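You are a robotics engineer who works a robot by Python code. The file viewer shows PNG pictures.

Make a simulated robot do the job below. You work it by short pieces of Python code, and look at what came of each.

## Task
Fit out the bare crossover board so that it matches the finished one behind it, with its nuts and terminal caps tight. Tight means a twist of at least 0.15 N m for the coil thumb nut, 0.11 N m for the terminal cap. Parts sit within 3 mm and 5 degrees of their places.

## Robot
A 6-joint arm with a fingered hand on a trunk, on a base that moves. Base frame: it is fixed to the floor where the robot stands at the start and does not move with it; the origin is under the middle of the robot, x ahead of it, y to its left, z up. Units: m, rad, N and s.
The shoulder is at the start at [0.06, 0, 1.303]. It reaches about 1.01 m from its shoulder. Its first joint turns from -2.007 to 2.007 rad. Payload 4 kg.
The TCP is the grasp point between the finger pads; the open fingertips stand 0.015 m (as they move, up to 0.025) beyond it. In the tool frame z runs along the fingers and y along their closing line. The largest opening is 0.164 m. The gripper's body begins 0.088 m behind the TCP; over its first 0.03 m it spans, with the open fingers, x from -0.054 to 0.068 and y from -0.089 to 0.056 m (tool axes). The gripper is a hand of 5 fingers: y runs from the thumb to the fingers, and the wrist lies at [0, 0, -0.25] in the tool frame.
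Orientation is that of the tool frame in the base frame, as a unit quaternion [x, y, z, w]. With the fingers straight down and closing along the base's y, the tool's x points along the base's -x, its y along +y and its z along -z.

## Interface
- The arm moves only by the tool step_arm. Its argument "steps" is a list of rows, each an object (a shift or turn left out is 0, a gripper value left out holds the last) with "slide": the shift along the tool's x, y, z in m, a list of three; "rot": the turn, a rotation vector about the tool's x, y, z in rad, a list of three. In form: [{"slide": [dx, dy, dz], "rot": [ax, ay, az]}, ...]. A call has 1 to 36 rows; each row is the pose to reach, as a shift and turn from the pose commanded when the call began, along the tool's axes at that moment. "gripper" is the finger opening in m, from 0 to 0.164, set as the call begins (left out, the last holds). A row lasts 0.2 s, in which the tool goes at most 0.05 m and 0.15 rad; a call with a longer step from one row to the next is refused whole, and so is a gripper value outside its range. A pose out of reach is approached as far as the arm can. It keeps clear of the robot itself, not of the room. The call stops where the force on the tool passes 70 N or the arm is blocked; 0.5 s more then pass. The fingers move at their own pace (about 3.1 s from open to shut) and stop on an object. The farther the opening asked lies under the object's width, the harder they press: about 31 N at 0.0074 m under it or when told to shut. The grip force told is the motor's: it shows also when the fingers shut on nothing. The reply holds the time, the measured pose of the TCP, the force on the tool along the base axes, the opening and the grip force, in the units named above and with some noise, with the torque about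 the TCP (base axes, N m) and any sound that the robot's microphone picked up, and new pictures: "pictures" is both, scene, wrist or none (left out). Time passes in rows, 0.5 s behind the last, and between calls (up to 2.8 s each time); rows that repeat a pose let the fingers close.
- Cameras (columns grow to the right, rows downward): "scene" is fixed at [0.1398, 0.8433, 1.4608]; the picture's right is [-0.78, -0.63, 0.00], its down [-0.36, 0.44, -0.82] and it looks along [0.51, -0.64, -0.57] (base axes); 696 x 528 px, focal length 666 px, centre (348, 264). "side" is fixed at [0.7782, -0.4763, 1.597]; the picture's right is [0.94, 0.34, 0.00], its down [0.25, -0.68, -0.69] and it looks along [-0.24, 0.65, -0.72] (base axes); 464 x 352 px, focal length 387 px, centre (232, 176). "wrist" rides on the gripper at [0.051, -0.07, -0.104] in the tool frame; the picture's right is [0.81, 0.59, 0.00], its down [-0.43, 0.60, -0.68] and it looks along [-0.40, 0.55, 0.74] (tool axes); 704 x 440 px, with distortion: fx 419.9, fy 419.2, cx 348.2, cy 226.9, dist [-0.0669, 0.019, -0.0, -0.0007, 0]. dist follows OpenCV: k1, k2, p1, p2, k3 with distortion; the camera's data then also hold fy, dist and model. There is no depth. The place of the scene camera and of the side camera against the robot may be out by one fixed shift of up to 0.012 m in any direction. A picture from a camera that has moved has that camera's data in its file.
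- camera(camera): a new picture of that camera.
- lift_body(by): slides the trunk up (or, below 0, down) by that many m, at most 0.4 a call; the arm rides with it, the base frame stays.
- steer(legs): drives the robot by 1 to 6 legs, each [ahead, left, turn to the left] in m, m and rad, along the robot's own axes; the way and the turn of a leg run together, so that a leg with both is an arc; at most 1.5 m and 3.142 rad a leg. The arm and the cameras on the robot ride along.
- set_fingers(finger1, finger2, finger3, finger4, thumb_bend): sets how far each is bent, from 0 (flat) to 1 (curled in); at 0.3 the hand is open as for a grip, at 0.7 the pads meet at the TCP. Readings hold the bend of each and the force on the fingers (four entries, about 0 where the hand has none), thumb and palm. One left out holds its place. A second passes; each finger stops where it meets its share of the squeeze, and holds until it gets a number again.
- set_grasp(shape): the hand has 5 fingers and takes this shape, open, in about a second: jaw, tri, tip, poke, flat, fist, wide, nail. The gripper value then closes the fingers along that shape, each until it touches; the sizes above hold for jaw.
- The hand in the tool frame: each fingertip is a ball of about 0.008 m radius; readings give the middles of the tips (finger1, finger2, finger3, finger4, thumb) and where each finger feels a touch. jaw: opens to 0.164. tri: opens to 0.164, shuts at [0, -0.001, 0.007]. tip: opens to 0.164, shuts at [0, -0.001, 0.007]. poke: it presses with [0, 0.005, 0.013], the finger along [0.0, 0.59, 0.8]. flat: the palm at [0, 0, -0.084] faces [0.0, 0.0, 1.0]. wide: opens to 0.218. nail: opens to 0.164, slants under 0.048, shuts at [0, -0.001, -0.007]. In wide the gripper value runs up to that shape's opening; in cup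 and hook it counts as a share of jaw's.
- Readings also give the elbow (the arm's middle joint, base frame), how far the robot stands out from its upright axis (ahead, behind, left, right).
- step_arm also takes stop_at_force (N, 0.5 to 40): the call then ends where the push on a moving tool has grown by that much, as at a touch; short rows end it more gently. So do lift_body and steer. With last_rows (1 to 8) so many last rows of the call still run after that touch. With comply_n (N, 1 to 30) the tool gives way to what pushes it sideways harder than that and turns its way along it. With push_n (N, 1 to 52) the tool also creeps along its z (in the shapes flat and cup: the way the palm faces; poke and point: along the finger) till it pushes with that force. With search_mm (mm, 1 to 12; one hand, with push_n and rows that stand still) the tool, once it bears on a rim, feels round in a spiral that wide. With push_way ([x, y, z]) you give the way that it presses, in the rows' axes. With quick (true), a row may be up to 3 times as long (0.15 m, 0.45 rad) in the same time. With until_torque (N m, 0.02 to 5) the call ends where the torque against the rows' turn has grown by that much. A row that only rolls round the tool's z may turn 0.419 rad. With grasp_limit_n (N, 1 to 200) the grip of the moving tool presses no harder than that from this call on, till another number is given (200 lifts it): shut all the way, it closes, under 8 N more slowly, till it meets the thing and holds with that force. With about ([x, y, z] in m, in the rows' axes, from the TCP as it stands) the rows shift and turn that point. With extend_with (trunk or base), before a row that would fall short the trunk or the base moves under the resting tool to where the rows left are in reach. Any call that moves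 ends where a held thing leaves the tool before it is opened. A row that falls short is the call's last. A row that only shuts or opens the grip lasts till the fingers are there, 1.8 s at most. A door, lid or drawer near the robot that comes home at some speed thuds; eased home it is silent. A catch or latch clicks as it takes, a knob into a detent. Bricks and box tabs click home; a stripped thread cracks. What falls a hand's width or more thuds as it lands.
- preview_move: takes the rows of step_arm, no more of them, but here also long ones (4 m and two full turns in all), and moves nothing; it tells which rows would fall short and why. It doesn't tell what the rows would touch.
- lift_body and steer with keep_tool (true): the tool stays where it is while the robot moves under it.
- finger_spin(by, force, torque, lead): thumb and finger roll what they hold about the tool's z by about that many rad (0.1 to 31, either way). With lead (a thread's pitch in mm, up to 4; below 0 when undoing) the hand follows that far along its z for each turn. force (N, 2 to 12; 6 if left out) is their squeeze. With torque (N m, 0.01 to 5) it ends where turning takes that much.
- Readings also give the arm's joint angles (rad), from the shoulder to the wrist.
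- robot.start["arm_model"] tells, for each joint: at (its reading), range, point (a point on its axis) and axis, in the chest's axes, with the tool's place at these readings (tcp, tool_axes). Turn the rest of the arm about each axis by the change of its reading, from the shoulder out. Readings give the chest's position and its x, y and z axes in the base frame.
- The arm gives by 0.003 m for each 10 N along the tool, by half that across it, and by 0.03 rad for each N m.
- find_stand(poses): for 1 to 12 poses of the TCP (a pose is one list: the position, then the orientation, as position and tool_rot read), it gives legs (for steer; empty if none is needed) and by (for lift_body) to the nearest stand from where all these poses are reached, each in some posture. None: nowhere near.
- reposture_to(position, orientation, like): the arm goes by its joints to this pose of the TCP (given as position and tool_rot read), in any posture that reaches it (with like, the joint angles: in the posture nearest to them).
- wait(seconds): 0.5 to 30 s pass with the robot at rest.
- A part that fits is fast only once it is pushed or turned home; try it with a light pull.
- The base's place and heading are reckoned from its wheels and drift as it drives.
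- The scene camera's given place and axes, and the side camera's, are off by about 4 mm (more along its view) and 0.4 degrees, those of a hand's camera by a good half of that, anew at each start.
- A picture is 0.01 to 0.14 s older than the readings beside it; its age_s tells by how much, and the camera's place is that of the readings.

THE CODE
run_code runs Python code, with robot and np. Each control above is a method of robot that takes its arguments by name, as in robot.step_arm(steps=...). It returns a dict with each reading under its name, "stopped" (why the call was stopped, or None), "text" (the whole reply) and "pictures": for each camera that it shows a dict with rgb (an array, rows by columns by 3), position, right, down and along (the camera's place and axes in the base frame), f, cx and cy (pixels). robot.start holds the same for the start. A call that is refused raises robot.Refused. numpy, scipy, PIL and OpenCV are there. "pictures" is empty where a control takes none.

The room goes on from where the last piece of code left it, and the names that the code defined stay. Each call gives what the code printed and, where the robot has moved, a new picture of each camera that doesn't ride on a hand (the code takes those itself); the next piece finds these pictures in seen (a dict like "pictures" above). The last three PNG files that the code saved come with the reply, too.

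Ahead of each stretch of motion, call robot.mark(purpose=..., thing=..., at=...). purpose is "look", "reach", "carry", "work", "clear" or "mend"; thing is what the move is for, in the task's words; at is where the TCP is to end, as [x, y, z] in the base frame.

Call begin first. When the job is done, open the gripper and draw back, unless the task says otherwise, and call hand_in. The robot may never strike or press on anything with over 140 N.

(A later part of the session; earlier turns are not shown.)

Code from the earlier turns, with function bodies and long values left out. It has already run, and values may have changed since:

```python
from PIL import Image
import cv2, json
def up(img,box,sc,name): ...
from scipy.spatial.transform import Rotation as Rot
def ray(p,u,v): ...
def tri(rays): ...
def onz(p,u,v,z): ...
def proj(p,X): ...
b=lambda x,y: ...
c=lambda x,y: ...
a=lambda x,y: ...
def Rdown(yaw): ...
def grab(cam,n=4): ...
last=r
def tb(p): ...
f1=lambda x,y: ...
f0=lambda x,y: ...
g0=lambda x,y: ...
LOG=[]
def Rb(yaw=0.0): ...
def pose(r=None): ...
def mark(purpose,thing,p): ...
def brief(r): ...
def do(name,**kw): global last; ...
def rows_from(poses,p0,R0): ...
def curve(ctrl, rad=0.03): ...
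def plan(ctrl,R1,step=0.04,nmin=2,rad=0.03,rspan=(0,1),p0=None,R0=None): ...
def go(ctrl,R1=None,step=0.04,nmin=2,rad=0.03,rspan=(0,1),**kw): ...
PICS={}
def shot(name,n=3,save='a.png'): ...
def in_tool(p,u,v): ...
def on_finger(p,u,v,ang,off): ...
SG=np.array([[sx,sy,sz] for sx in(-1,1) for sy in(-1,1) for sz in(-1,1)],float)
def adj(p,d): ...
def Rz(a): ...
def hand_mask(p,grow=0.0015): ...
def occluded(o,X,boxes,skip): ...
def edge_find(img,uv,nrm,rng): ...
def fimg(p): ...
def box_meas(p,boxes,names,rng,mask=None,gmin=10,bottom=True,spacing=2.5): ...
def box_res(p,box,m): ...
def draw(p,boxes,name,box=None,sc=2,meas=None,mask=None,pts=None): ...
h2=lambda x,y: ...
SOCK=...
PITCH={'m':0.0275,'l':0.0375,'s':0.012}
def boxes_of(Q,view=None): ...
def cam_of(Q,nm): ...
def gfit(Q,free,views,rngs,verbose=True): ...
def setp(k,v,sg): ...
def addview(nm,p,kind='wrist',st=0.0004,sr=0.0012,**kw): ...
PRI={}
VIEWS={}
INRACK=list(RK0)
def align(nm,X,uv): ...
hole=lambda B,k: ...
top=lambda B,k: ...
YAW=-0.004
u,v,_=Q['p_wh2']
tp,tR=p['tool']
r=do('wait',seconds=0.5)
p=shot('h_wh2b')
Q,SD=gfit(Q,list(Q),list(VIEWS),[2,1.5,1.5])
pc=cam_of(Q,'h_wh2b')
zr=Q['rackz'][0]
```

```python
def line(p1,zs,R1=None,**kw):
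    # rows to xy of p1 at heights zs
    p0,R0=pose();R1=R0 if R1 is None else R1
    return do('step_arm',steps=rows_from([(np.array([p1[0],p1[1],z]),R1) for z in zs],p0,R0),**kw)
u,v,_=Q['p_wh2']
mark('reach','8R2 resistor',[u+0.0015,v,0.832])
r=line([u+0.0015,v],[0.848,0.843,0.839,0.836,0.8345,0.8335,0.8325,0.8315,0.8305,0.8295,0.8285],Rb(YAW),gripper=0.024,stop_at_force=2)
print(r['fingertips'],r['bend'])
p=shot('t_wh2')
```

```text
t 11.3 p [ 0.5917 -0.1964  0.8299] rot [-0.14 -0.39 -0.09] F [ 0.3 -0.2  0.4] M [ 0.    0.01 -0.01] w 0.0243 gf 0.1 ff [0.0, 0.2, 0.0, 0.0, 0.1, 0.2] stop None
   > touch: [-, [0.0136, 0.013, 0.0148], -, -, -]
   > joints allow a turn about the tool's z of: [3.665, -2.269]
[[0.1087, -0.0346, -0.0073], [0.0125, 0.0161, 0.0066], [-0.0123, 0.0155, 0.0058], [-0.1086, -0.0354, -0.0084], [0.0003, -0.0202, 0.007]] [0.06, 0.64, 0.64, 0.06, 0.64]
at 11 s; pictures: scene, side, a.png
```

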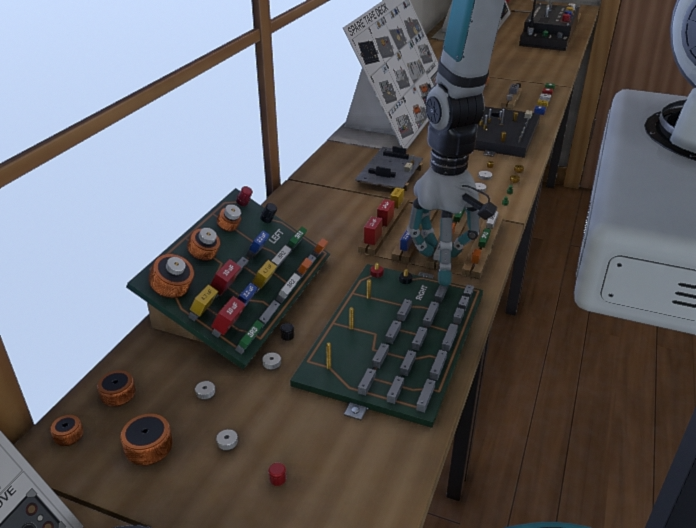

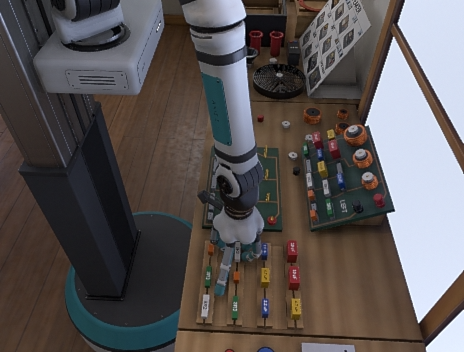

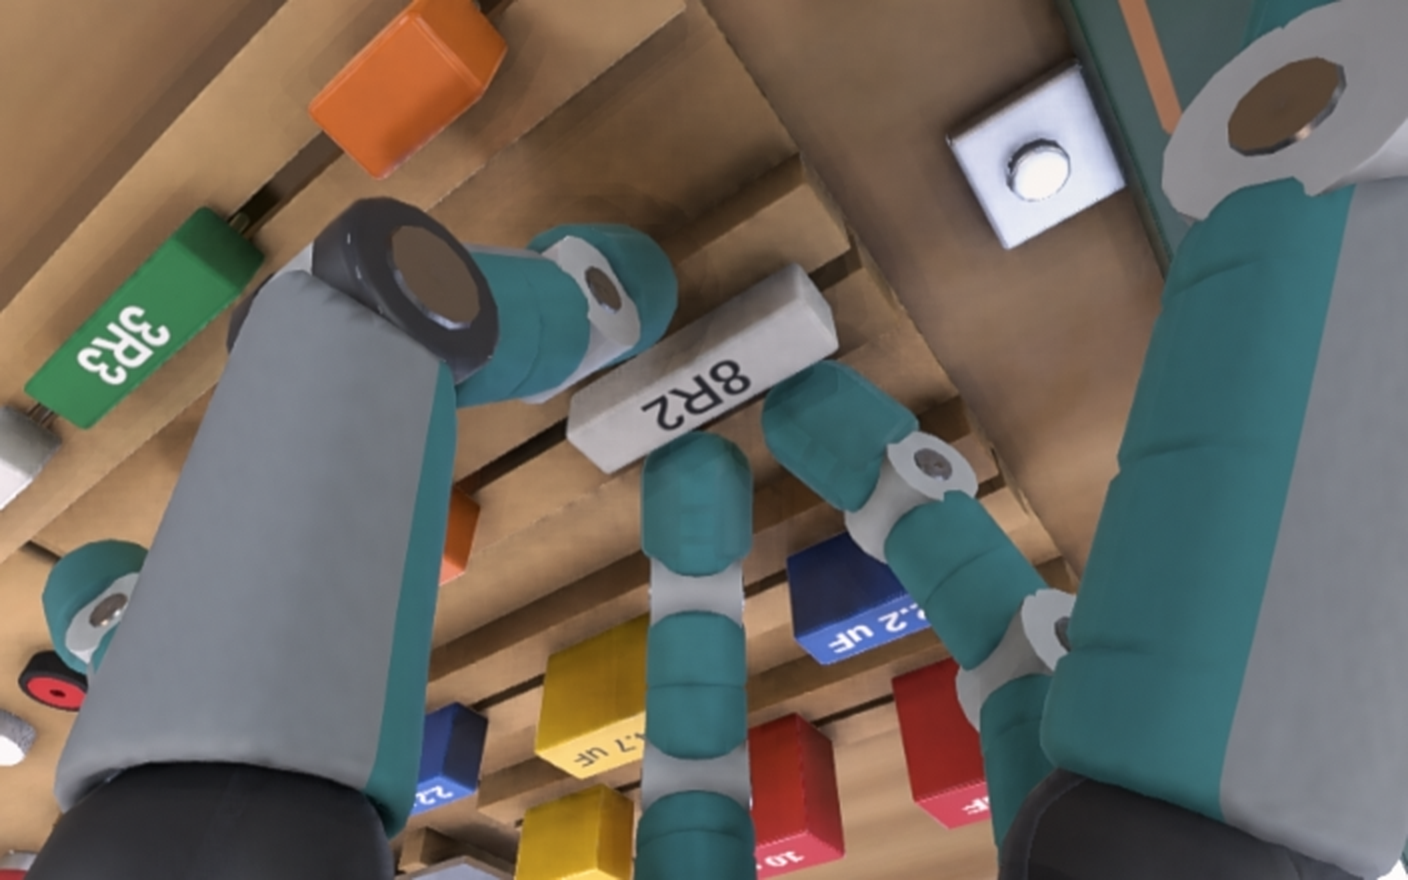

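```python
addview('t_wh2',p,rs=2)
PRI['rackz']=(np.array([0.8151]),np.array([0.0004]))
PRI['rows']=(np.array([.04,0,-.04]),np.array([.0001,1e-6,.0001]))
Q,SD=gfit(Q,list(Q),list(VIEWS),[3,2,1.5,1.5])
for k in Q:
    if not k.startswith('sv_'): print(k,Q[k],SD[k])
pc=cam_of(Q,'t_wh2');tp,tR=p['tool']
print(tR.T@(p['position']-tp))
draw(pc,boxes_of(Q),'a.png',box=(240,90,480,300),sc=5,pts=tp+np.array(r['fingertips'])@tR.T)
```

```text
rng 3 {'w0': (713, 0.19), 'w1': (387, 0.12), 'over1': (516, 0.14), 's0': (286, 0.12), 'd0': (72, 0.18), 'h_wh2': (515, 0.16), 'h_wh2b': (564, 0.17), 't_wh2': (577, 1.46)}
rng 2 {'w0': (700, 0.17), 'w1': (362, 0.09), 'over1': (520, 0.12), 's0': (283, 0.11), 'd0': (75, 0.16), 'h_wh2': (512, 0.13), 'h_wh2b': (560, 0.14), 't_wh2': (615, 0.22)}
rng 1.5 {'w0': (702, 0.16), 'w1': (384, 0.11), 'over1': (533, 0.12), 's0': (290, 0.11), 'd0': (77, 0.16), 'h_wh2': (517, 0.12), 'h_wh2b': (562, 0.12), 't_wh2': (635, 0.14)}
rng 1.5 {'w0': (703, 0.17), 'w1': (379, 0.11), 'over1': (535, 0.12), 's0': (280, 0.11), 'd0': (77, 0.15), 'h_wh2': (513, 0.11), 'h_wh2b': (562, 0.12), 't_wh2': (633, 0.14)}
he [-0.0006 -0.0015  0.0001 -0.0034  0.0021 -0.0015] [0.0007 0.0006 0.0006 0.0014 0.0023 0.0023]
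board [ 0.5592  0.     -0.0038  0.8241] [0.0007 0.     0.0031 0.0006]
rows [ 0.0399  0.     -0.0399] [0.0001 0.     0.0001]
sockwh [0.0112 0.0115] [0.0001 0.0003]
sockl [0.0223 0.0377 0.0477] [0.0005 0.0004 0.0005]
size_wh [0.0117 0.0476 0.0106] [0.0001 0.0002 0.0001]
size_gr [0.0117 0.0475 0.0106] [0.0001 0.0002 0.0002]
size_bl [0.0122 0.0321 0.0212] [0.0001 0.0002 0.0002]
size_ye [0.0164 0.0334 0.0259] [0.0002 0.0003 0.0001]
size_rd [0.0201 0.0392 0.0328] [0.0002 0.0002 0.0001]
size_or [0.0119 0.0195 0.0167] [0.0001 0.0001 0.0003]
rackz [0.8152] [0.0004]
p_or1 [ 0.5282 -0.1947  0.0001] [0.0005 0.0006 0.0085]
p_gr1 [ 0.5279 -0.2624 -0.0041] [0.0006 0.0006 0.0034]
p_wh1 [ 0.5277 -0.3301 -0.0035] [0.0007 0.0008 0.0046]
p_wh2 [ 0.5901 -0.195  -0.0046] [0.0005 0.0005 0.0036]
p_or2 [ 0.5899 -0.2626  0.0007] [0.0008 0.0009 0.0282]
p_gr2 [ 0.5892 -0.3303 -0.0004] [0.0008 0.0013 0.0159]
p_bl1 [ 0.6519 -0.1954 -0.0016] [0.0005 0.0005 0.0082]
p_ye1 [ 0.6516 -0.2631  0.0011] [0.0006 0.0006 0.0087]
p_bl2 [ 0.651  -0.3309  0.0079] [0.0007 0.0007 0.0197]
p_rd1 [ 0.7137 -0.1956  0.0035] [0.0006 0.0006 0.0082]
p_rd2 [ 0.7132 -0.2635 -0.0033] [0.0007 0.0007 0.0106]
p_ye2 [ 0.7129 -0.3312 -0.011 ] [0.0008 0.0008 0.0095]
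d_w0 [ 0.0035 -0.0011  0.0005 -0.0014 -0.0028 -0.0004] [0.0016 0.0013 0.0011 0.0026 0.0023 0.0014]
d_w1 [ 0.      0.0001 -0.0002 -0.0001  0.0004  0.0004] [0.0004 0.0004 0.0004 0.0011 0.0011 0.0011]
d_over1 [ 0.0002  0.0001  0.0002 -0.0003  0.0007 -0.0002] [0.0003 0.0003 0.0003 0.0009 0.0009 0.0008]
d_s0 [ 0.0009  0.0018  0.0107  0.0028  0.0001 -0.0008] [0.004  0.0036 0.0033 0.0032 0.0036 0.004 ]
d_d0 [-0.0005  0.0035  0.0076 -0.001   0.0039  0.0039] [0.0061 0.0062 0.0044 0.0073 0.006  0.0064]
d_h_wh2 [-0.0003  0.0006  0.0003 -0.0005 -0.0005 -0.0002] [0.0002 0.0002 0.0002 0.0008 0.0009 0.0007]
d_h_wh2b [-0.0003  0.0006  0.0002 -0.0004 -0.0005 -0.    ] [0.0002 0.0002 0.0002 0.0008 0.0009 0.0007]
d_t_wh2 [ 0.0003 -0.0014 -0.0005  0.001   0.0003 -0.0001] [0.0002 0.0002 0.0002 0.0008 0.0008 0.0007]
[ 0.0507 -0.069  -0.1054]
at 11 s; pictures: a.png
```

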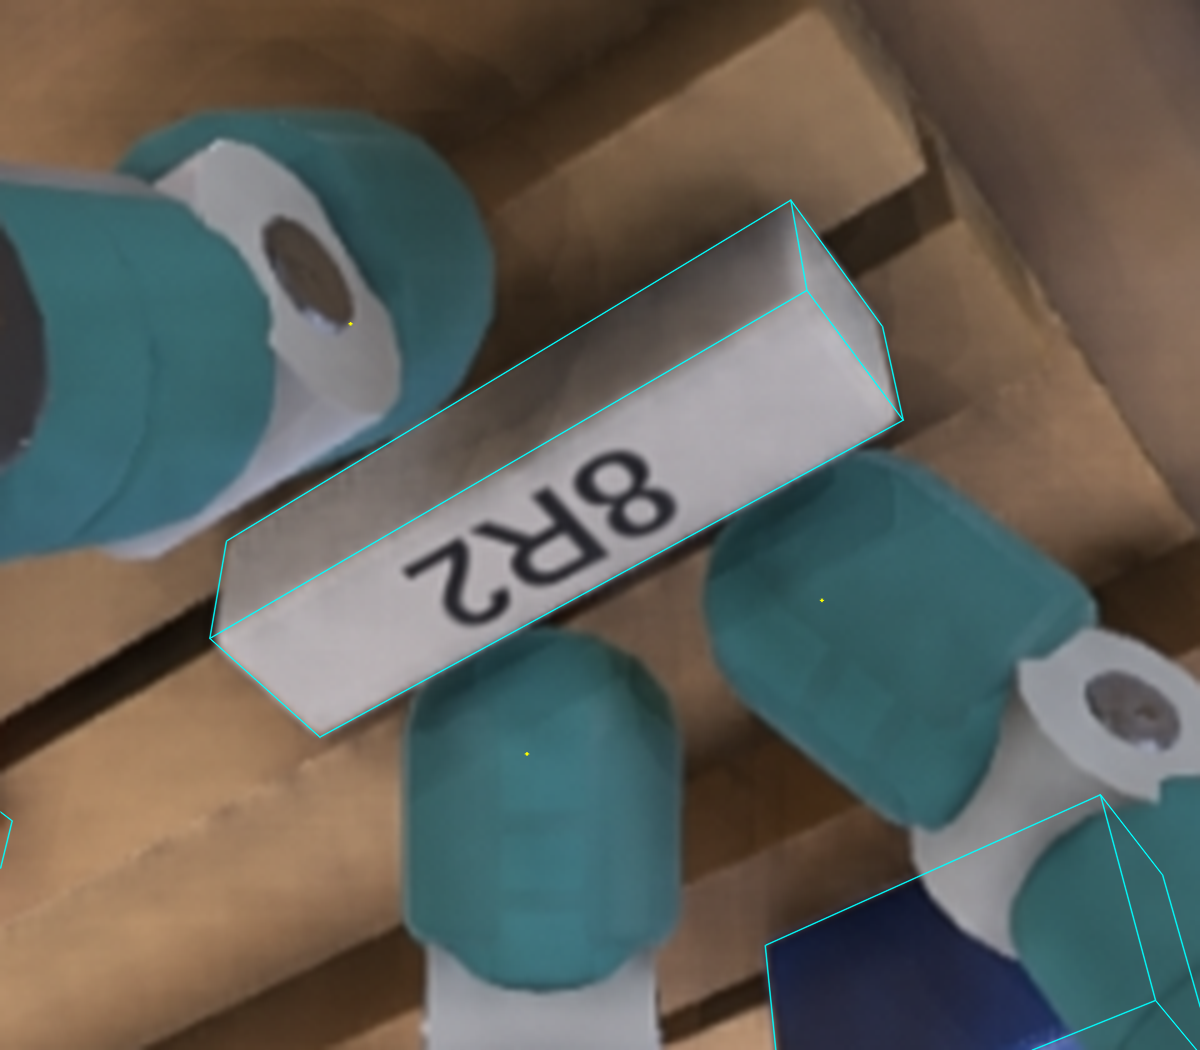

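```python
sa,ca=np.sin(np.radians(36)),np.cos(np.radians(36));cz=0.7362;sz=np.sqrt(1-cz**2)
RHE=np.array([[ca,sa,0],[-sa*cz,ca*cz,-sz],[-sa*sz,ca*sz,cz]]).T
THE=np.array([0.0509,-0.0701,-0.1045])
def tool_from_cam(p):
    Rc=np.stack([p['right'],p['down'],p['along']],1);R=Rc@RHE.T;return p['position']-R@THE,R
def fmt(pp): return str(pp[0])+' '+str(np.round(np.degrees(Rot.from_matrix(pp[1]@Rb().T).as_rotvec()),2))
def fit_tool(nm): return tool_from_cam(adj(VIEWS[nm]['p'],Q['d_'+nm]))
for nm in ['over1','h_wh2','h_wh2b','t_wh2']:
    p=VIEWS[nm]['p'];print(nm,'\n read',fmt(p['tool']),'\n cam ',fmt(tool_from_cam(p)),'\n fit ',fmt(fit_tool(nm)),p['read']['joint angles'],p['age_s'])
```

```text
over1 
 read [ 0.5881 -0.1946  0.9415] [ 0.02  0.16 -0.09] 
 cam  [ 0.5881 -0.1947  0.9415] [ 0.06  0.12 -0.19] 
 fit  [ 0.5885 -0.1946  0.9414] [ 0.07  0.1  -0.15] [0.728, 0.665, 0.0, 2.117, 0.0, 0.36, -0.73] 0.039
h_wh2 
 read [ 0.5914 -0.1942  0.8508] [ 0.12  0.23 -0.09] 
 cam  [ 0.591  -0.194   0.8515] [ 0.11  0.11 -0.09] 
 fit  [ 0.5913 -0.1947  0.8517] [ 0.08  0.1  -0.1 ] [0.724, 0.913, 0.0, 2.009, 0.0, 0.222, -0.726] 0.024
h_wh2b 
 read [ 0.5916 -0.1942  0.8511] [ 0.02  0.16 -0.09] 
 cam  [ 0.5911 -0.194   0.8517] [ 0.08  0.08 -0.09] 
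 fit  [ 0.5914 -0.1947  0.852 ] [ 0.05  0.08 -0.11] [0.724, 0.911, 0.0, 2.009, -0.002, 0.22, -0.724] 0.035
t_wh2 
 read [ 0.5917 -0.1964  0.8299] [-0.14 -0.39 -0.09] 
 cam  [ 0.5927 -0.1967  0.8308] [-0.14 -0.4  -0.19] 
 fit  [ 0.5917 -0.1956  0.8302] [-0.1  -0.36 -0.18] [0.728, 0.97, 0.0, 1.981, 0.017, 0.183, -0.745] 0.022
at 11 s; pictures: none, as the robot has not moved
```

```python
mark('reach','8R2 resistor',pose()[0])
r=do('step_arm',steps=[{'slide':[0,0,0]}],gripper=0.0,grasp_limit_n=20)
print(r['fingertips'],r['bend'])
p=shot('g_wh2')
```

```text
t 12.4 p [ 0.592  -0.1963  0.8299] rot [-0.07 -0.48 -0.09] F [-0.1  0.   0.2] M [-0.   -0.01  0.  ] w 0.0119 gf 19.8 ff [0.0, 5.5, 5.8, 0.0, 9.7, 0.0] stop None
   > mean force: [0.17, 0.2, 1.23]
   > touch: [-, [0.0062, 0.0051, 0.0061], [-0.0063, 0.0045, 0.0058], -, [0.0002, -0.0082, 0.0061]]
   > joints allow a turn about the tool's z of: [3.665, -2.269]
[[0.1089, -0.0356, -0.0074], [0.0073, 0.0103, 0.0059], [-0.0069, 0.01, 0.0055], [-0.1094, -0.0347, -0.0066], [-0.0005, -0.0125, 0.006]] [0.08, 0.68, 0.68, 0.08, 0.67]
at 12 s; pictures: scene, side, a.png
```

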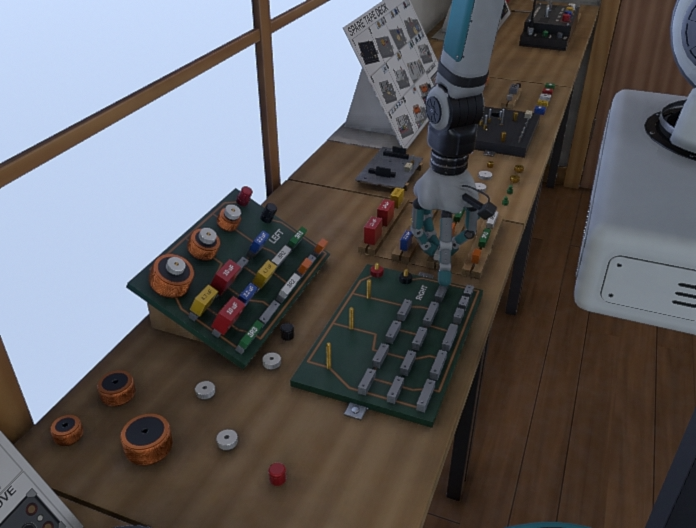

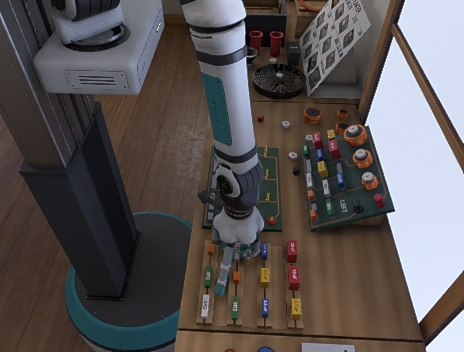

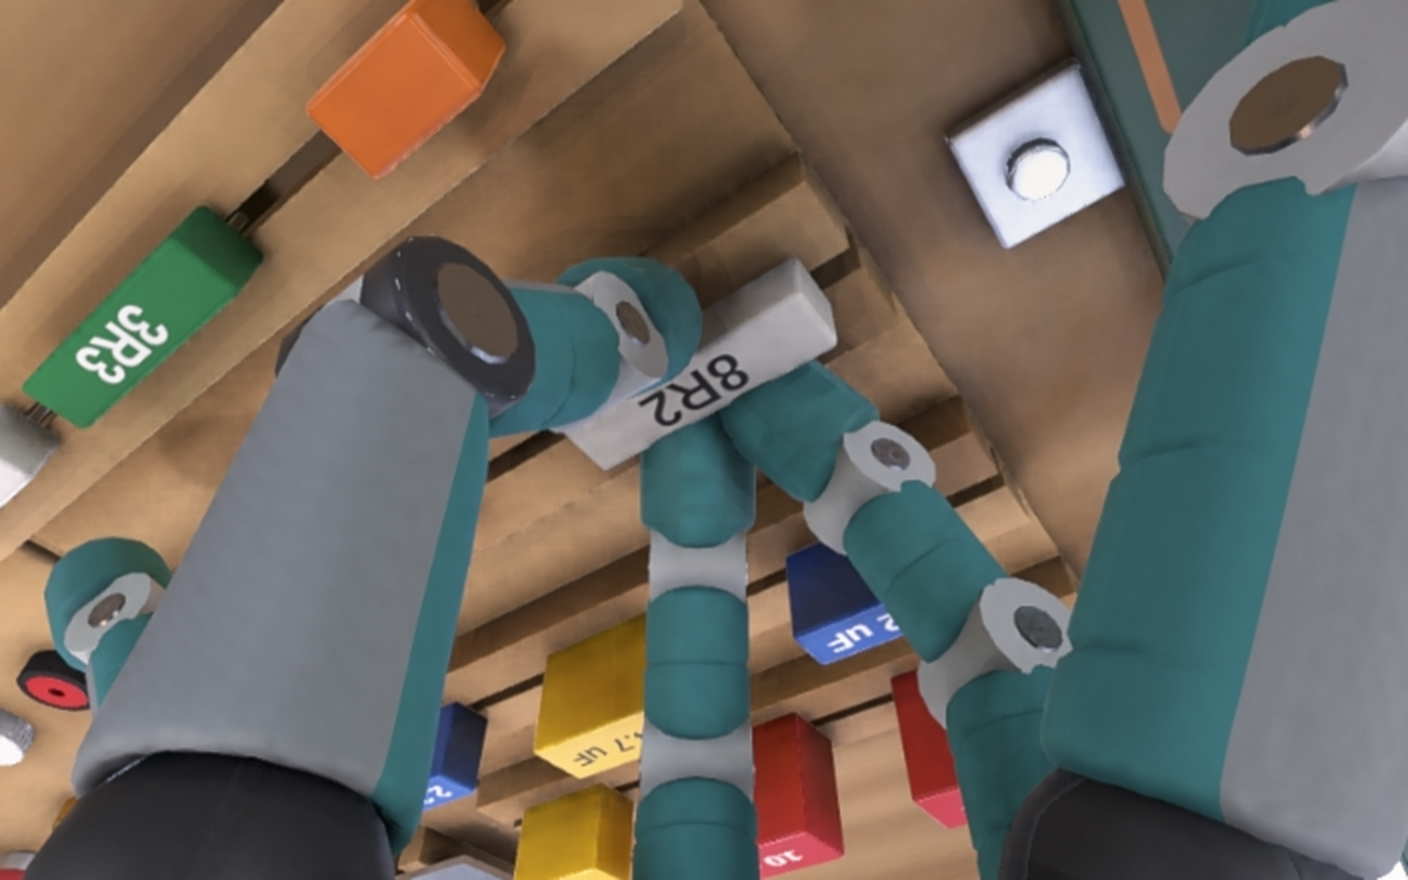

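```python
lib4=r'''
def hand_mask(p,grow=0.0015,fingers=(0,1,2,3,4)):
    h,w=p['rgb'].shape[:2];m=np.zeros((h,w),np.uint8)
    if 'tool' not in p: return m
    tp,tR=tool_from_cam(adj(p,inv6(Q['he']))) if p.get('he_applied',True) else tool_from_cam(p)
    tips=np.array(p['read']['fingertips'])
    for i in fingers:
        t=tips[i]
        r=np.hypot(t[0],t[1]);ang=np.radians([-18,54,126,198,-90][i]);e=np.array([np.cos(ang),np.sin(ang),0]);zz=np.array([0,0,1.])
        base=e*0.045-zz*0.100
        k=np.clip((r-0.021)/0.07,-0.3,1.4)
        a1=np.radians(37-42*k);a2=np.radians(33-42*k)
        dip=t+0.022*(e*np.sin(a1)-zz*np.cos(a1));pip=dip+0.032*(e*np.sin(a2)-zz*np.cos(a2))
        for A,B,ra in((t,dip,0.0092),(dip,pip,0.0095),(pip,base,0.0115)):
            for s_ in np.linspace(0,1,14):
                X=tp+tR@(A+(B-A)*s_);D=X-p['position'];dist=np.linalg.norm(D);dn=D/dist
                e1=np.cross(dn,[0.3,0.2,1]);e1/=np.linalg.norm(e1);e2=np.cross(dn,e1);th=np.linspace(0,2*np.pi,16,endpoint=False)
                ring=X+(ra+grow)*(np.outer(np.cos(th),e1)+np.outer(np.sin(th),e2))
                if np.min((ring-p['position'])@p['along'])<0.004: continue
                q={k_:v for k_,v in p.items() if k_!='dist'};uv=proj(q,ring)
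                if np.abs(uv-[352,220]).max()<600: uv=proj(p,ring)
                cv2.fillConvexPoly(m,np.round(np.clip(uv,-5000,5000)).astype(np.int32),1)
    return m
def inv6(d):
    R=Rot.from_rotvec(d[3:]).as_matrix();return np.r_[-R.T@d[:3],-d[3:]]
def with_tool(p,tp,tR):
    q=dict(p);q['position']=tp+tR@THE;q['right'],q['down'],q['along']=(tR@RHE).T;return q
def shot(name,n=3,save=None):
    p=tb(grab('wrist',n));t1=pose();t2=tool_from_cam(p)
    tp=(t1[0]+t2[0])/2;tR=t2[1]@Rot.from_rotvec(0.4*Rot.from_matrix(t2[1].T@t1[1]).as_rotvec()).as_matrix()
    p=with_tool(p,tp,tR);p['tool']=(tp,tR);p['read']={k:v for k,v in last.items() if k!='pictures'};fimg(p);PICS[name]=p
    if save: Image.fromarray(p['rgb']).resize((1408,880),Image.LANCZOS).save(save)
    return p
def toolcam(p):  # true camera, with the tool frame as the world
    return adj(with_tool(p,np.zeros(3),np.eye(3)),Q['he'])
def gn(fun,x0,mu,sg,scale):
    x=x0.copy()
    for it in range(4):
        r0=fun(x);J=np.stack([(fun(x+1e-6*e)-r0)/1e-6 for e in np.eye(len(x))],1)
        wt=1/(1+(r0/scale)**2);H=J.T@(J*wt[:,None])+np.diag(1/sg**2)
        x=x-np.linalg.solve(H,J.T@(wt*r0)+(x-mu)/sg**2)
    return x,np.sqrt(np.diag(np.linalg.inv(H))),fun(x)
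def held_box(x,size):  # x: centre and turn in the tool frame
    return (x[:3],Rot.from_rotvec(x[3:]).as_matrix()@Rb().T,np.array(size)/2)
def fit_held(p,size,x0,sg=(.002,.001,.001,.08,.08,.04),mu=None,rngs=(7,5,3,2,2)):
    pc=toolcam(p);mask=hand_mask(pc,grow=0.001,fingers=(0,4));x=np.array(x0,float);mu=x.copy() if mu is None else np.array(mu,float)
    for rng in rngs:
        m=box_meas(pc,{'h':held_box(x,size)},['h'],rng,mask,gmin=5,spacing=2)['h']
        x,sd,res=gn(lambda y:box_res(pc,held_box(y,size),m)*1.5,x,mu,np.array(sg),0.4*rng)
    print('held',np.round(x[:3]*1000,2),np.round(np.degrees(x[3:]),2),'sd',np.round(sd[:3]*1000,2),np.round(np.degrees(sd[3:]),2),'n',len(res),'res',round(np.median(np.abs(res))/1.5,2))
    p['held']=(x,size,m);return x
def locate(nm,rngs=(7,5,3,2,2),held=None,skip=(),extra_mask=None):
    p=PICS[nm];addview(nm,p,st=0.0005,sr=0.0012,rs=2);vw=VIEWS[nm];pc0=adj(p,Q['he']);mask=hand_mask(pc0)
    if held is not None:
        c_,R,hs=held_box(*held);uv=proj(toolcam(p),c_+(SG*(hs+0.001))@R.T);cv2.fillConvexPoly(mask,cv2.convexHull(uv.round().astype(np.int32)),1)
    if extra_mask is not None: mask|=extra_mask
    vw['mask']=mask;B=boxes_of(Q,vw);d=np.zeros(6)
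    for rng in rngs:
        ms=box_meas(adj(pc0,d),B,[k for k in B if k not in skip],rng,mask)
        if not ms: print('nothing to locate by');break
        X=np.concatenate([B[k][0]+(m[0]*B[k][2])@B[k][1].T for k,m in ms.items()]);q,n_,w_=[np.concatenate([m[i] for m in ms.values()]) for i in(1,2,3)]
        d,sd,res=gn(lambda y:((proj(adj(pc0,y),X)-q)*n_).sum(1)*w_,d,np.zeros(6),PRI['d_'+nm][1]*(1.5 if rng<4 else 3),0.25*rng)
    Q['d_'+nm]=d;vw['meas']=ms;t=tool_from_cam(adj(adj(pc0,d),inv6(Q['he'])));p['true']=t
    if ms: print('tool',fmt(t),'vs read',np.round((t[0]-p['tool'][0])*1000,2),'n',len(res),'res',round(np.median(np.abs(res)),2),list(ms))
    return t
def world_box(t,x,size):
    c_,R,hs=held_box(x,size);return (t[0]+t[1]@c_,t[1]@R,hs)
def to_tool(t,box):
    return np.r_[t[1].T@(box[0]-t[0]),Rot.from_matrix(t[1].T@box[1]@Rb()).as_rotvec()]
'''
open('lib4.py','w').write(lib4);exec(lib4)
p=PICS['g_wh2'];fimg(p)
box0=boxes_of(Q)['wh2'];INRACK.remove('wh2');size=Q['size_wh']
x0=to_tool(fit_tool('t_wh2'),box0);print(x0)
x=fit_held(p,size,x0);t=locate('g_wh2',held=(x,size))
mark('carry','8R2 resistor',[0.561,-0.022,0.84])
p0,R0=pose()
r=line(p0,[p0[2]+dz for dz in(0.003,0.009,0.018,0.027,0.033,0.035)])
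r=do('lift_body',by=-0.16,keep_tool=True);print(r['joint angles'],r['fingertips'])
p=shot('l_wh2');x=fit_held(p,size,x);t=locate('l_wh2',held=(x,size))
B=boxes_of(Q);B['h']=world_box(t,x,size);draw(cam_of(Q,'l_wh2'),B,'a.png')
up(p['rgb'],(270,110,440,250),7,'b.png')
```

```text
[ 0.0006 -0.0016  0.0097  0.0063  0.0017  0.0014]
held [ 0.86 -2.58  9.65] [-1.14 -0.13  0.51] sd [0.1  0.17 0.25] [0.46 0.39 0.25] n 156 res 0.19
tool [ 0.5919 -0.1955  0.8302] [-0.13 -0.38 -0.17] vs read [-0.03  0.8   0.26] n 473 res 0.15 ['or1', 'gr1', 'wh1', 'bl1', 'ye1', 'rd1', 'rd2', 'ye2']
t 14.3 p [ 0.5915 -0.195   0.8638] rot [-0.14 -0.39 -0.09] F [-0.   0.3 -0.3] M [-0.04  0.01  0.02] w 0.0119 gf 20.3 ff [0.0, 10.6, 11.0, 0.1, 18.0, 0.1] stop None
   > touch: [-, [0.0054, 0.0061, 0.0066], [-0.0055, 0.006, 0.006], -, [-0.0005, -0.0068, 0.0056]]
   > joints allow a turn about the tool's z of: [3.665, -2.269]
t 17.2 p [ 0.5926 -0.1951  0.8659] rot [-0.21 -0.3  -0.25] F [ 1.1  1.  -0.4] M [-0.04  0.03 -0.02] w 0.0128 gf 19.3 ff [0.1, 11.8, 11.2, 0.0, 19.8, 0.0] stop None
   > touch: [-, [0.0063, 0.0048, 0.0051], [-0.0058, 0.0049, 0.0047], -, [-0.0001, -0.0086, 0.0065]]
[0.726, 0.45, 0.0, 2.155, 0.005, 0.529, -0.731] [[0.0898, -0.0286, 0.0052], [0.0075, 0.0092, 0.0055], [-0.0057, 0.0093, 0.0046], [-0.0896, -0.0291, 0.005], [0.0005, -0.0132, 0.0067]]
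held [-0.17 -1.93  9.72] [-3.82  2.03 -0.82] sd [0.19 0.24 0.37] [0.52 0.53 0.31] n 125 res 0.16
tool [ 0.5924 -0.1953  0.8661] [-0.16 -0.4  -0.18] vs read [-0.06  0.03 -0.1 ] n 411 res 0.13 ['or1', 'gr1', 'wh1', 'bl1', 'ye1', 'rd1', 'rd2', 'ye2']
at 17 s; pictures: scene, side, a.png, b.png
```

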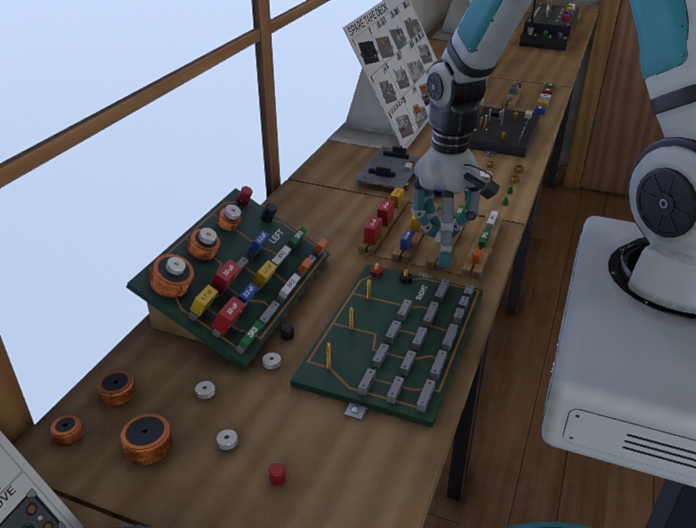

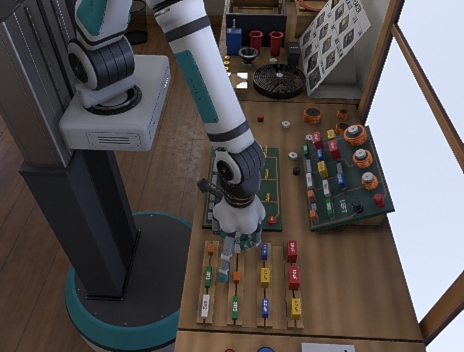

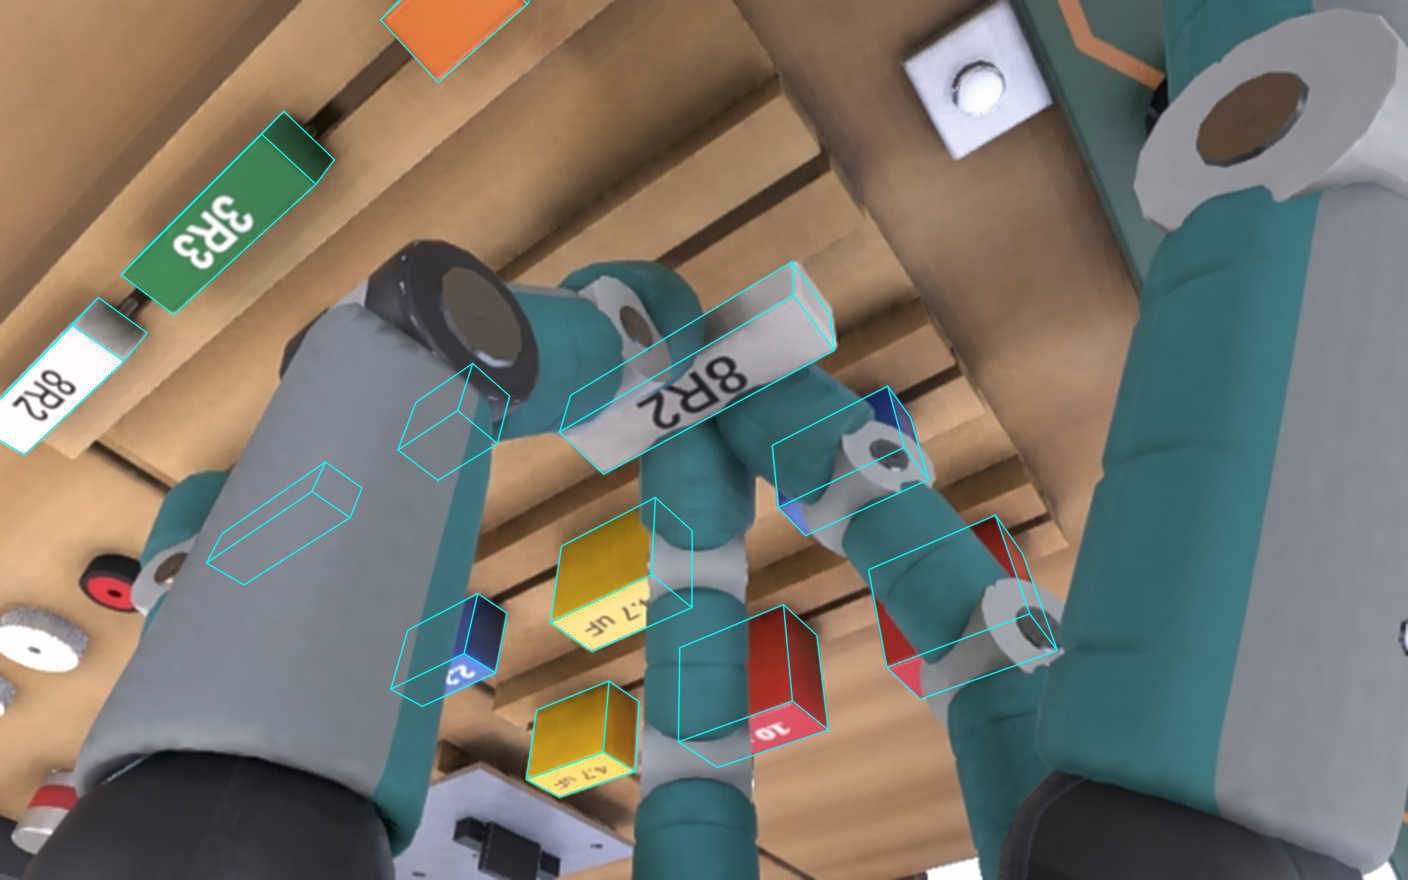

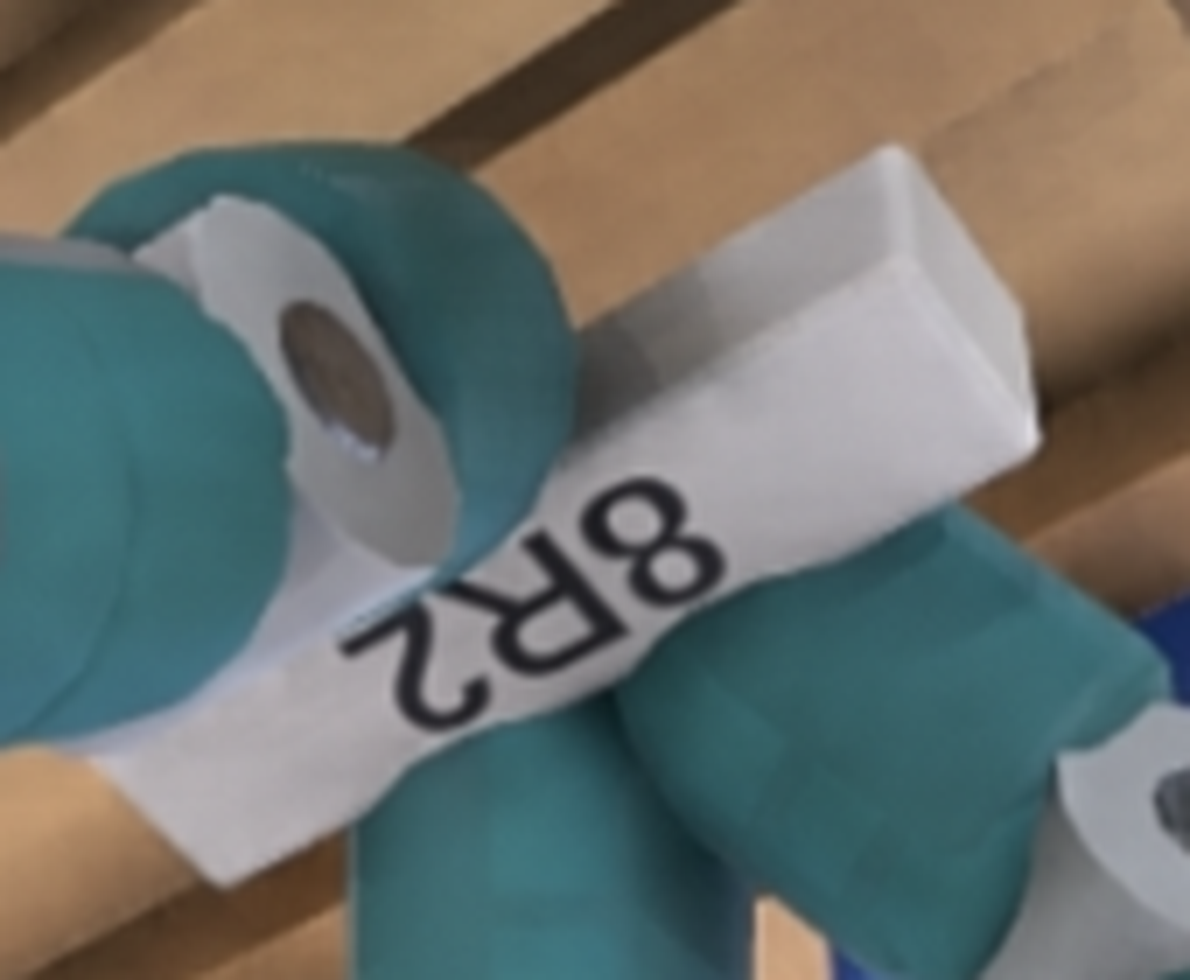

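```python
for n,kw,rr in LOG[-4:]: print(n,rr['clock'],rr['bend'],rr['fingertips'][0],rr['fingertips'][3])
lib5=r'''
def fit_held(p,size,x0,sg=(.002,.001,.001,.08,.08,.04),mu=None,rngs=(7,5,3,2,2),cut=0.0175):
    pc=toolcam(p);mask=hand_mask(pc,grow=0.0003,fingers=(0,4));x=np.array(x0,float);mu=x.copy() if mu is None else np.array(mu,float)
    for rng in rngs:
        bx=held_box(x,size);m=box_meas(pc,{'h':bx},['h'],rng,mask,gmin=4,spacing=1.5)['h']
        X=bx[0]+(m[0]*bx[2])@bx[1].T
        tips=np.array(p['read']['fingertips'])[[1,2,4]]
        ok=np.min(np.linalg.norm(X[:,None,:]-(tips+[0,0,-0.002])[None],axis=2),axis=1)>0.0105
        m=tuple(a_[ok] for a_ in m)
        x,sd,res=gn(lambda y:box_res(pc,held_box(y,size),m)*1.5,x,mu,np.array(sg),0.4*rng)
    print('held',np.round(x[:3]*1000,2),np.round(np.degrees(x[3:]),2),'sd',np.round(sd[:3]*1000,2),np.round(np.degrees(sd[3:]),2),'n',len(res),'res',round(np.median(np.abs(res))/1.5,2))
    p['held']=(x,size,m);return x
def show_held(p,name='b.png',box=(270,110,440,260),sc=7):
    x,size,m=p['held'];draw(toolcam(p),{'h':held_box(x,size)},name,box=box,sc=sc,meas={'h':m})
'''
open('lib5.py','w').write(lib5);exec(lib5)
xg=fit_held(PICS['g_wh2'],size,x0);show_held(PICS['g_wh2'],'a.png')
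x=fit_held(PICS['l_wh2'],size,xg);show_held(PICS['l_wh2'],'b.png')
up(grab('scene',4)['rgb'],(400,170,510,290),8,'c.png')
```

```text
step_arm 11.3 [0.06, 0.64, 0.64, 0.06, 0.64] [0.1087, -0.0346, -0.0073] [-0.1086, -0.0354, -0.0084]
step_arm 12.4 [0.08, 0.68, 0.68, 0.08, 0.67] [0.1089, -0.0356, -0.0074] [-0.1094, -0.0347, -0.0066]
step_arm 14.3 [0.26, 0.69, 0.69, 0.26, 0.67] [0.0898, -0.0286, 0.0052] [-0.0896, -0.0291, 0.005]
lift_body 17.2 [0.26, 0.69, 0.69, 0.27, 0.67] [0.0898, -0.0286, 0.0052] [-0.0896, -0.0291, 0.005]
held [ 0.91 -2.64  9.49] [-1.35  0.09  0.33] sd [0.09 0.15 0.22] [0.38 0.35 0.23] n 157 res 0.1
held [ 0.76 -2.38  8.99] [-3.85  0.07  0.36] sd [0.09 0.15 0.24] [0.45 0.42 0.26] n 164 res 0.15
at 17 s; pictures: a.png, b.png, c.png
```

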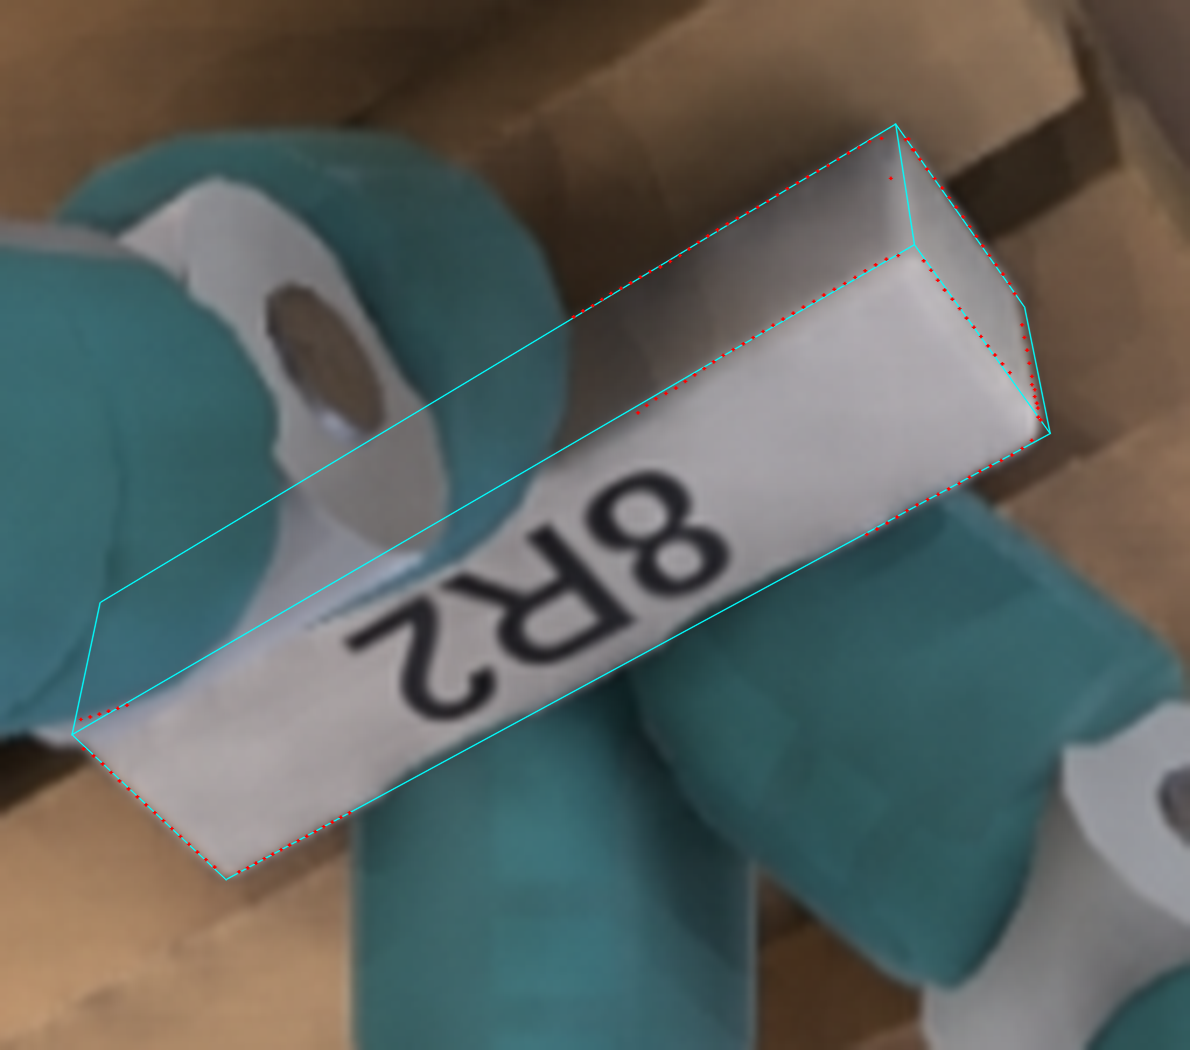

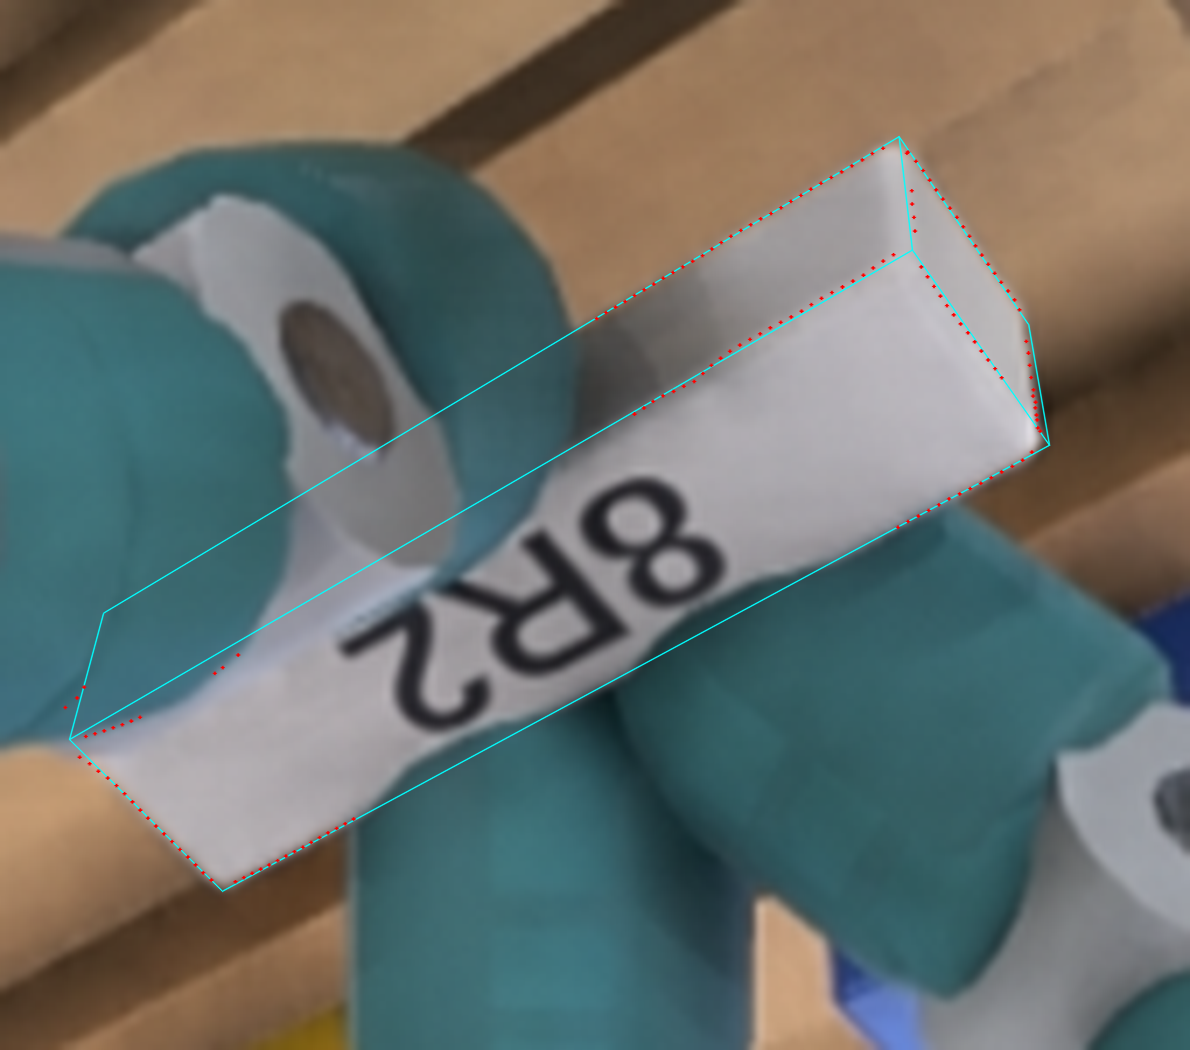

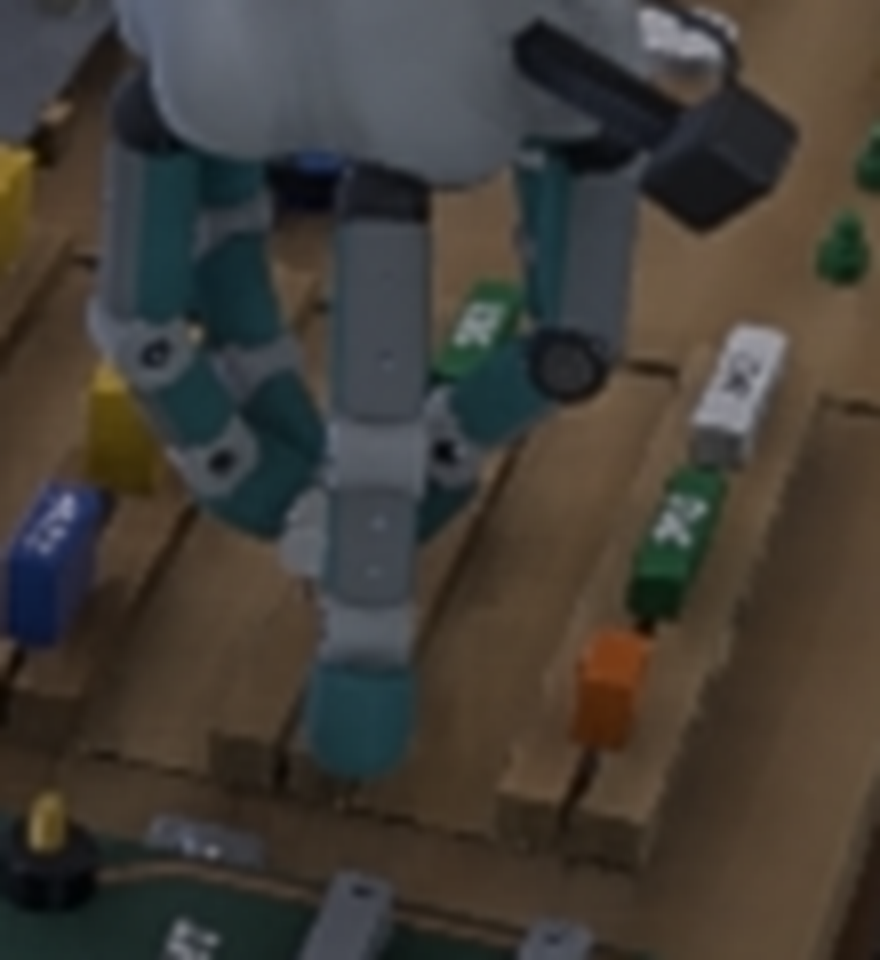

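```python
def seat_pose(sk,x,size,above=0.0):
    c_,R,hs=boxes_of(Q)[sk];cb,Rh,_=held_box(x,size)
    tR=R@Rh.T;pc_=c_+np.array([0,0,hs[2]+size[2]/2+above]);return pc_-tR@cb,tR
def offs(t,x,size,sk,pin=0.008):
    c_,R,hs=boxes_of(Q)[sk];cb,Rw,h2_=world_box(t,x,size);tp_=c_+[0,0,hs[2]]
    bot=cb-Rw[:,2]*h2_[2];pl=PITCH[SOCK[sk]]/2
    e=[bot+Rw[:,1]*pl*s_-Rw[:,2]*pin-(tp_+R[:,1]*pl*s_) for s_ in(1,-1)]
    print('bottom-socket',np.round((bot-tp_)*1000,2),'pins',np.round(np.array(e)*1000,2).tolist(),'rot',np.round(np.degrees(Rot.from_matrix(Rw@R.T).as_rotvec()),2))
    return bot-tp_
sk='B4';part='wh2'
pt,Rt=seat_pose(sk,x,size,0.014);print(fmt((pt,Rt)))
mark('carry','8R2 resistor',seat_pose(sk,x,size)[0])
p0,R0=pose()
r=go([[p0[0]-0.005,p0[1]+0.03,0.875],[pt[0],pt[1],0.875],pt],Rt,step=0.03)
print(r['joint angles'],r['bend'])
p=shot('s_B4');x=fit_held(p,size,x);t=locate('s_B4',held=(x,size));offs(t,x,size,sk)
B=boxes_of(Q);B['h']=world_box(t,x,size);draw(cam_of(Q,'s_B4'),B,'a.png')
up(p['rgb'],(270,90,440,250),7,'b.png')
up(grab('side',4)['rgb'],(195,165,275,235),12,'c.png')
```

```text
[ 0.5621 -0.0225  0.8521] [-0.07  3.85  0.14]
t 19.5 p [ 0.562  -0.0217  0.8511] rot [ 0.02  3.85 -0.  ] F [ 0.1 -0.1 -0.3] M [ 0.01 -0.01  0.01] w 0.0127 gf 20.2 ff [0.0, 11.1, 11.3, 0.0, 19.7, 0.0] stop None
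   > touch: [-, [0.0061, 0.0035, 0.0042], [-0.0052, 0.0041, 0.0052], -, [0.0003, -0.0075, 0.0055]]
   > joints allow a turn about the tool's z of: [3.316, -2.618]
[0.351, 0.321, 0.0, 2.457, -0.052, 0.428, -0.305] [0.26, 0.69, 0.69, 0.27, 0.67]
held [ 1.03 -2.45  8.66] [-4.54 -0.43 -0.77] sd [0.09 0.14 0.24] [0.43 0.48 0.3 ] n 171 res 0.21
tool [ 0.5622 -0.0227  0.8521] [-0.01  3.89 -0.  ] vs read [ 0.68 -0.69  0.6 ] n 724 res 0.16 ['A3', 'A4', 'B3', 'B4', 'B5', 'C3', 'C4', 'C5', 'C6', 'or1', 'gr1', 'gr2', 'rd1', 'rd2']
bottom-socket [ 0.15  0.04 14.3 ] pins [[-0.09, -0.02, 6.16], [0.57, -0.01, 6.43]] rot [-0.41 -0.65  1.  ]
at 19 s; pictures: scene, side, a.png, b.png, c.png
```

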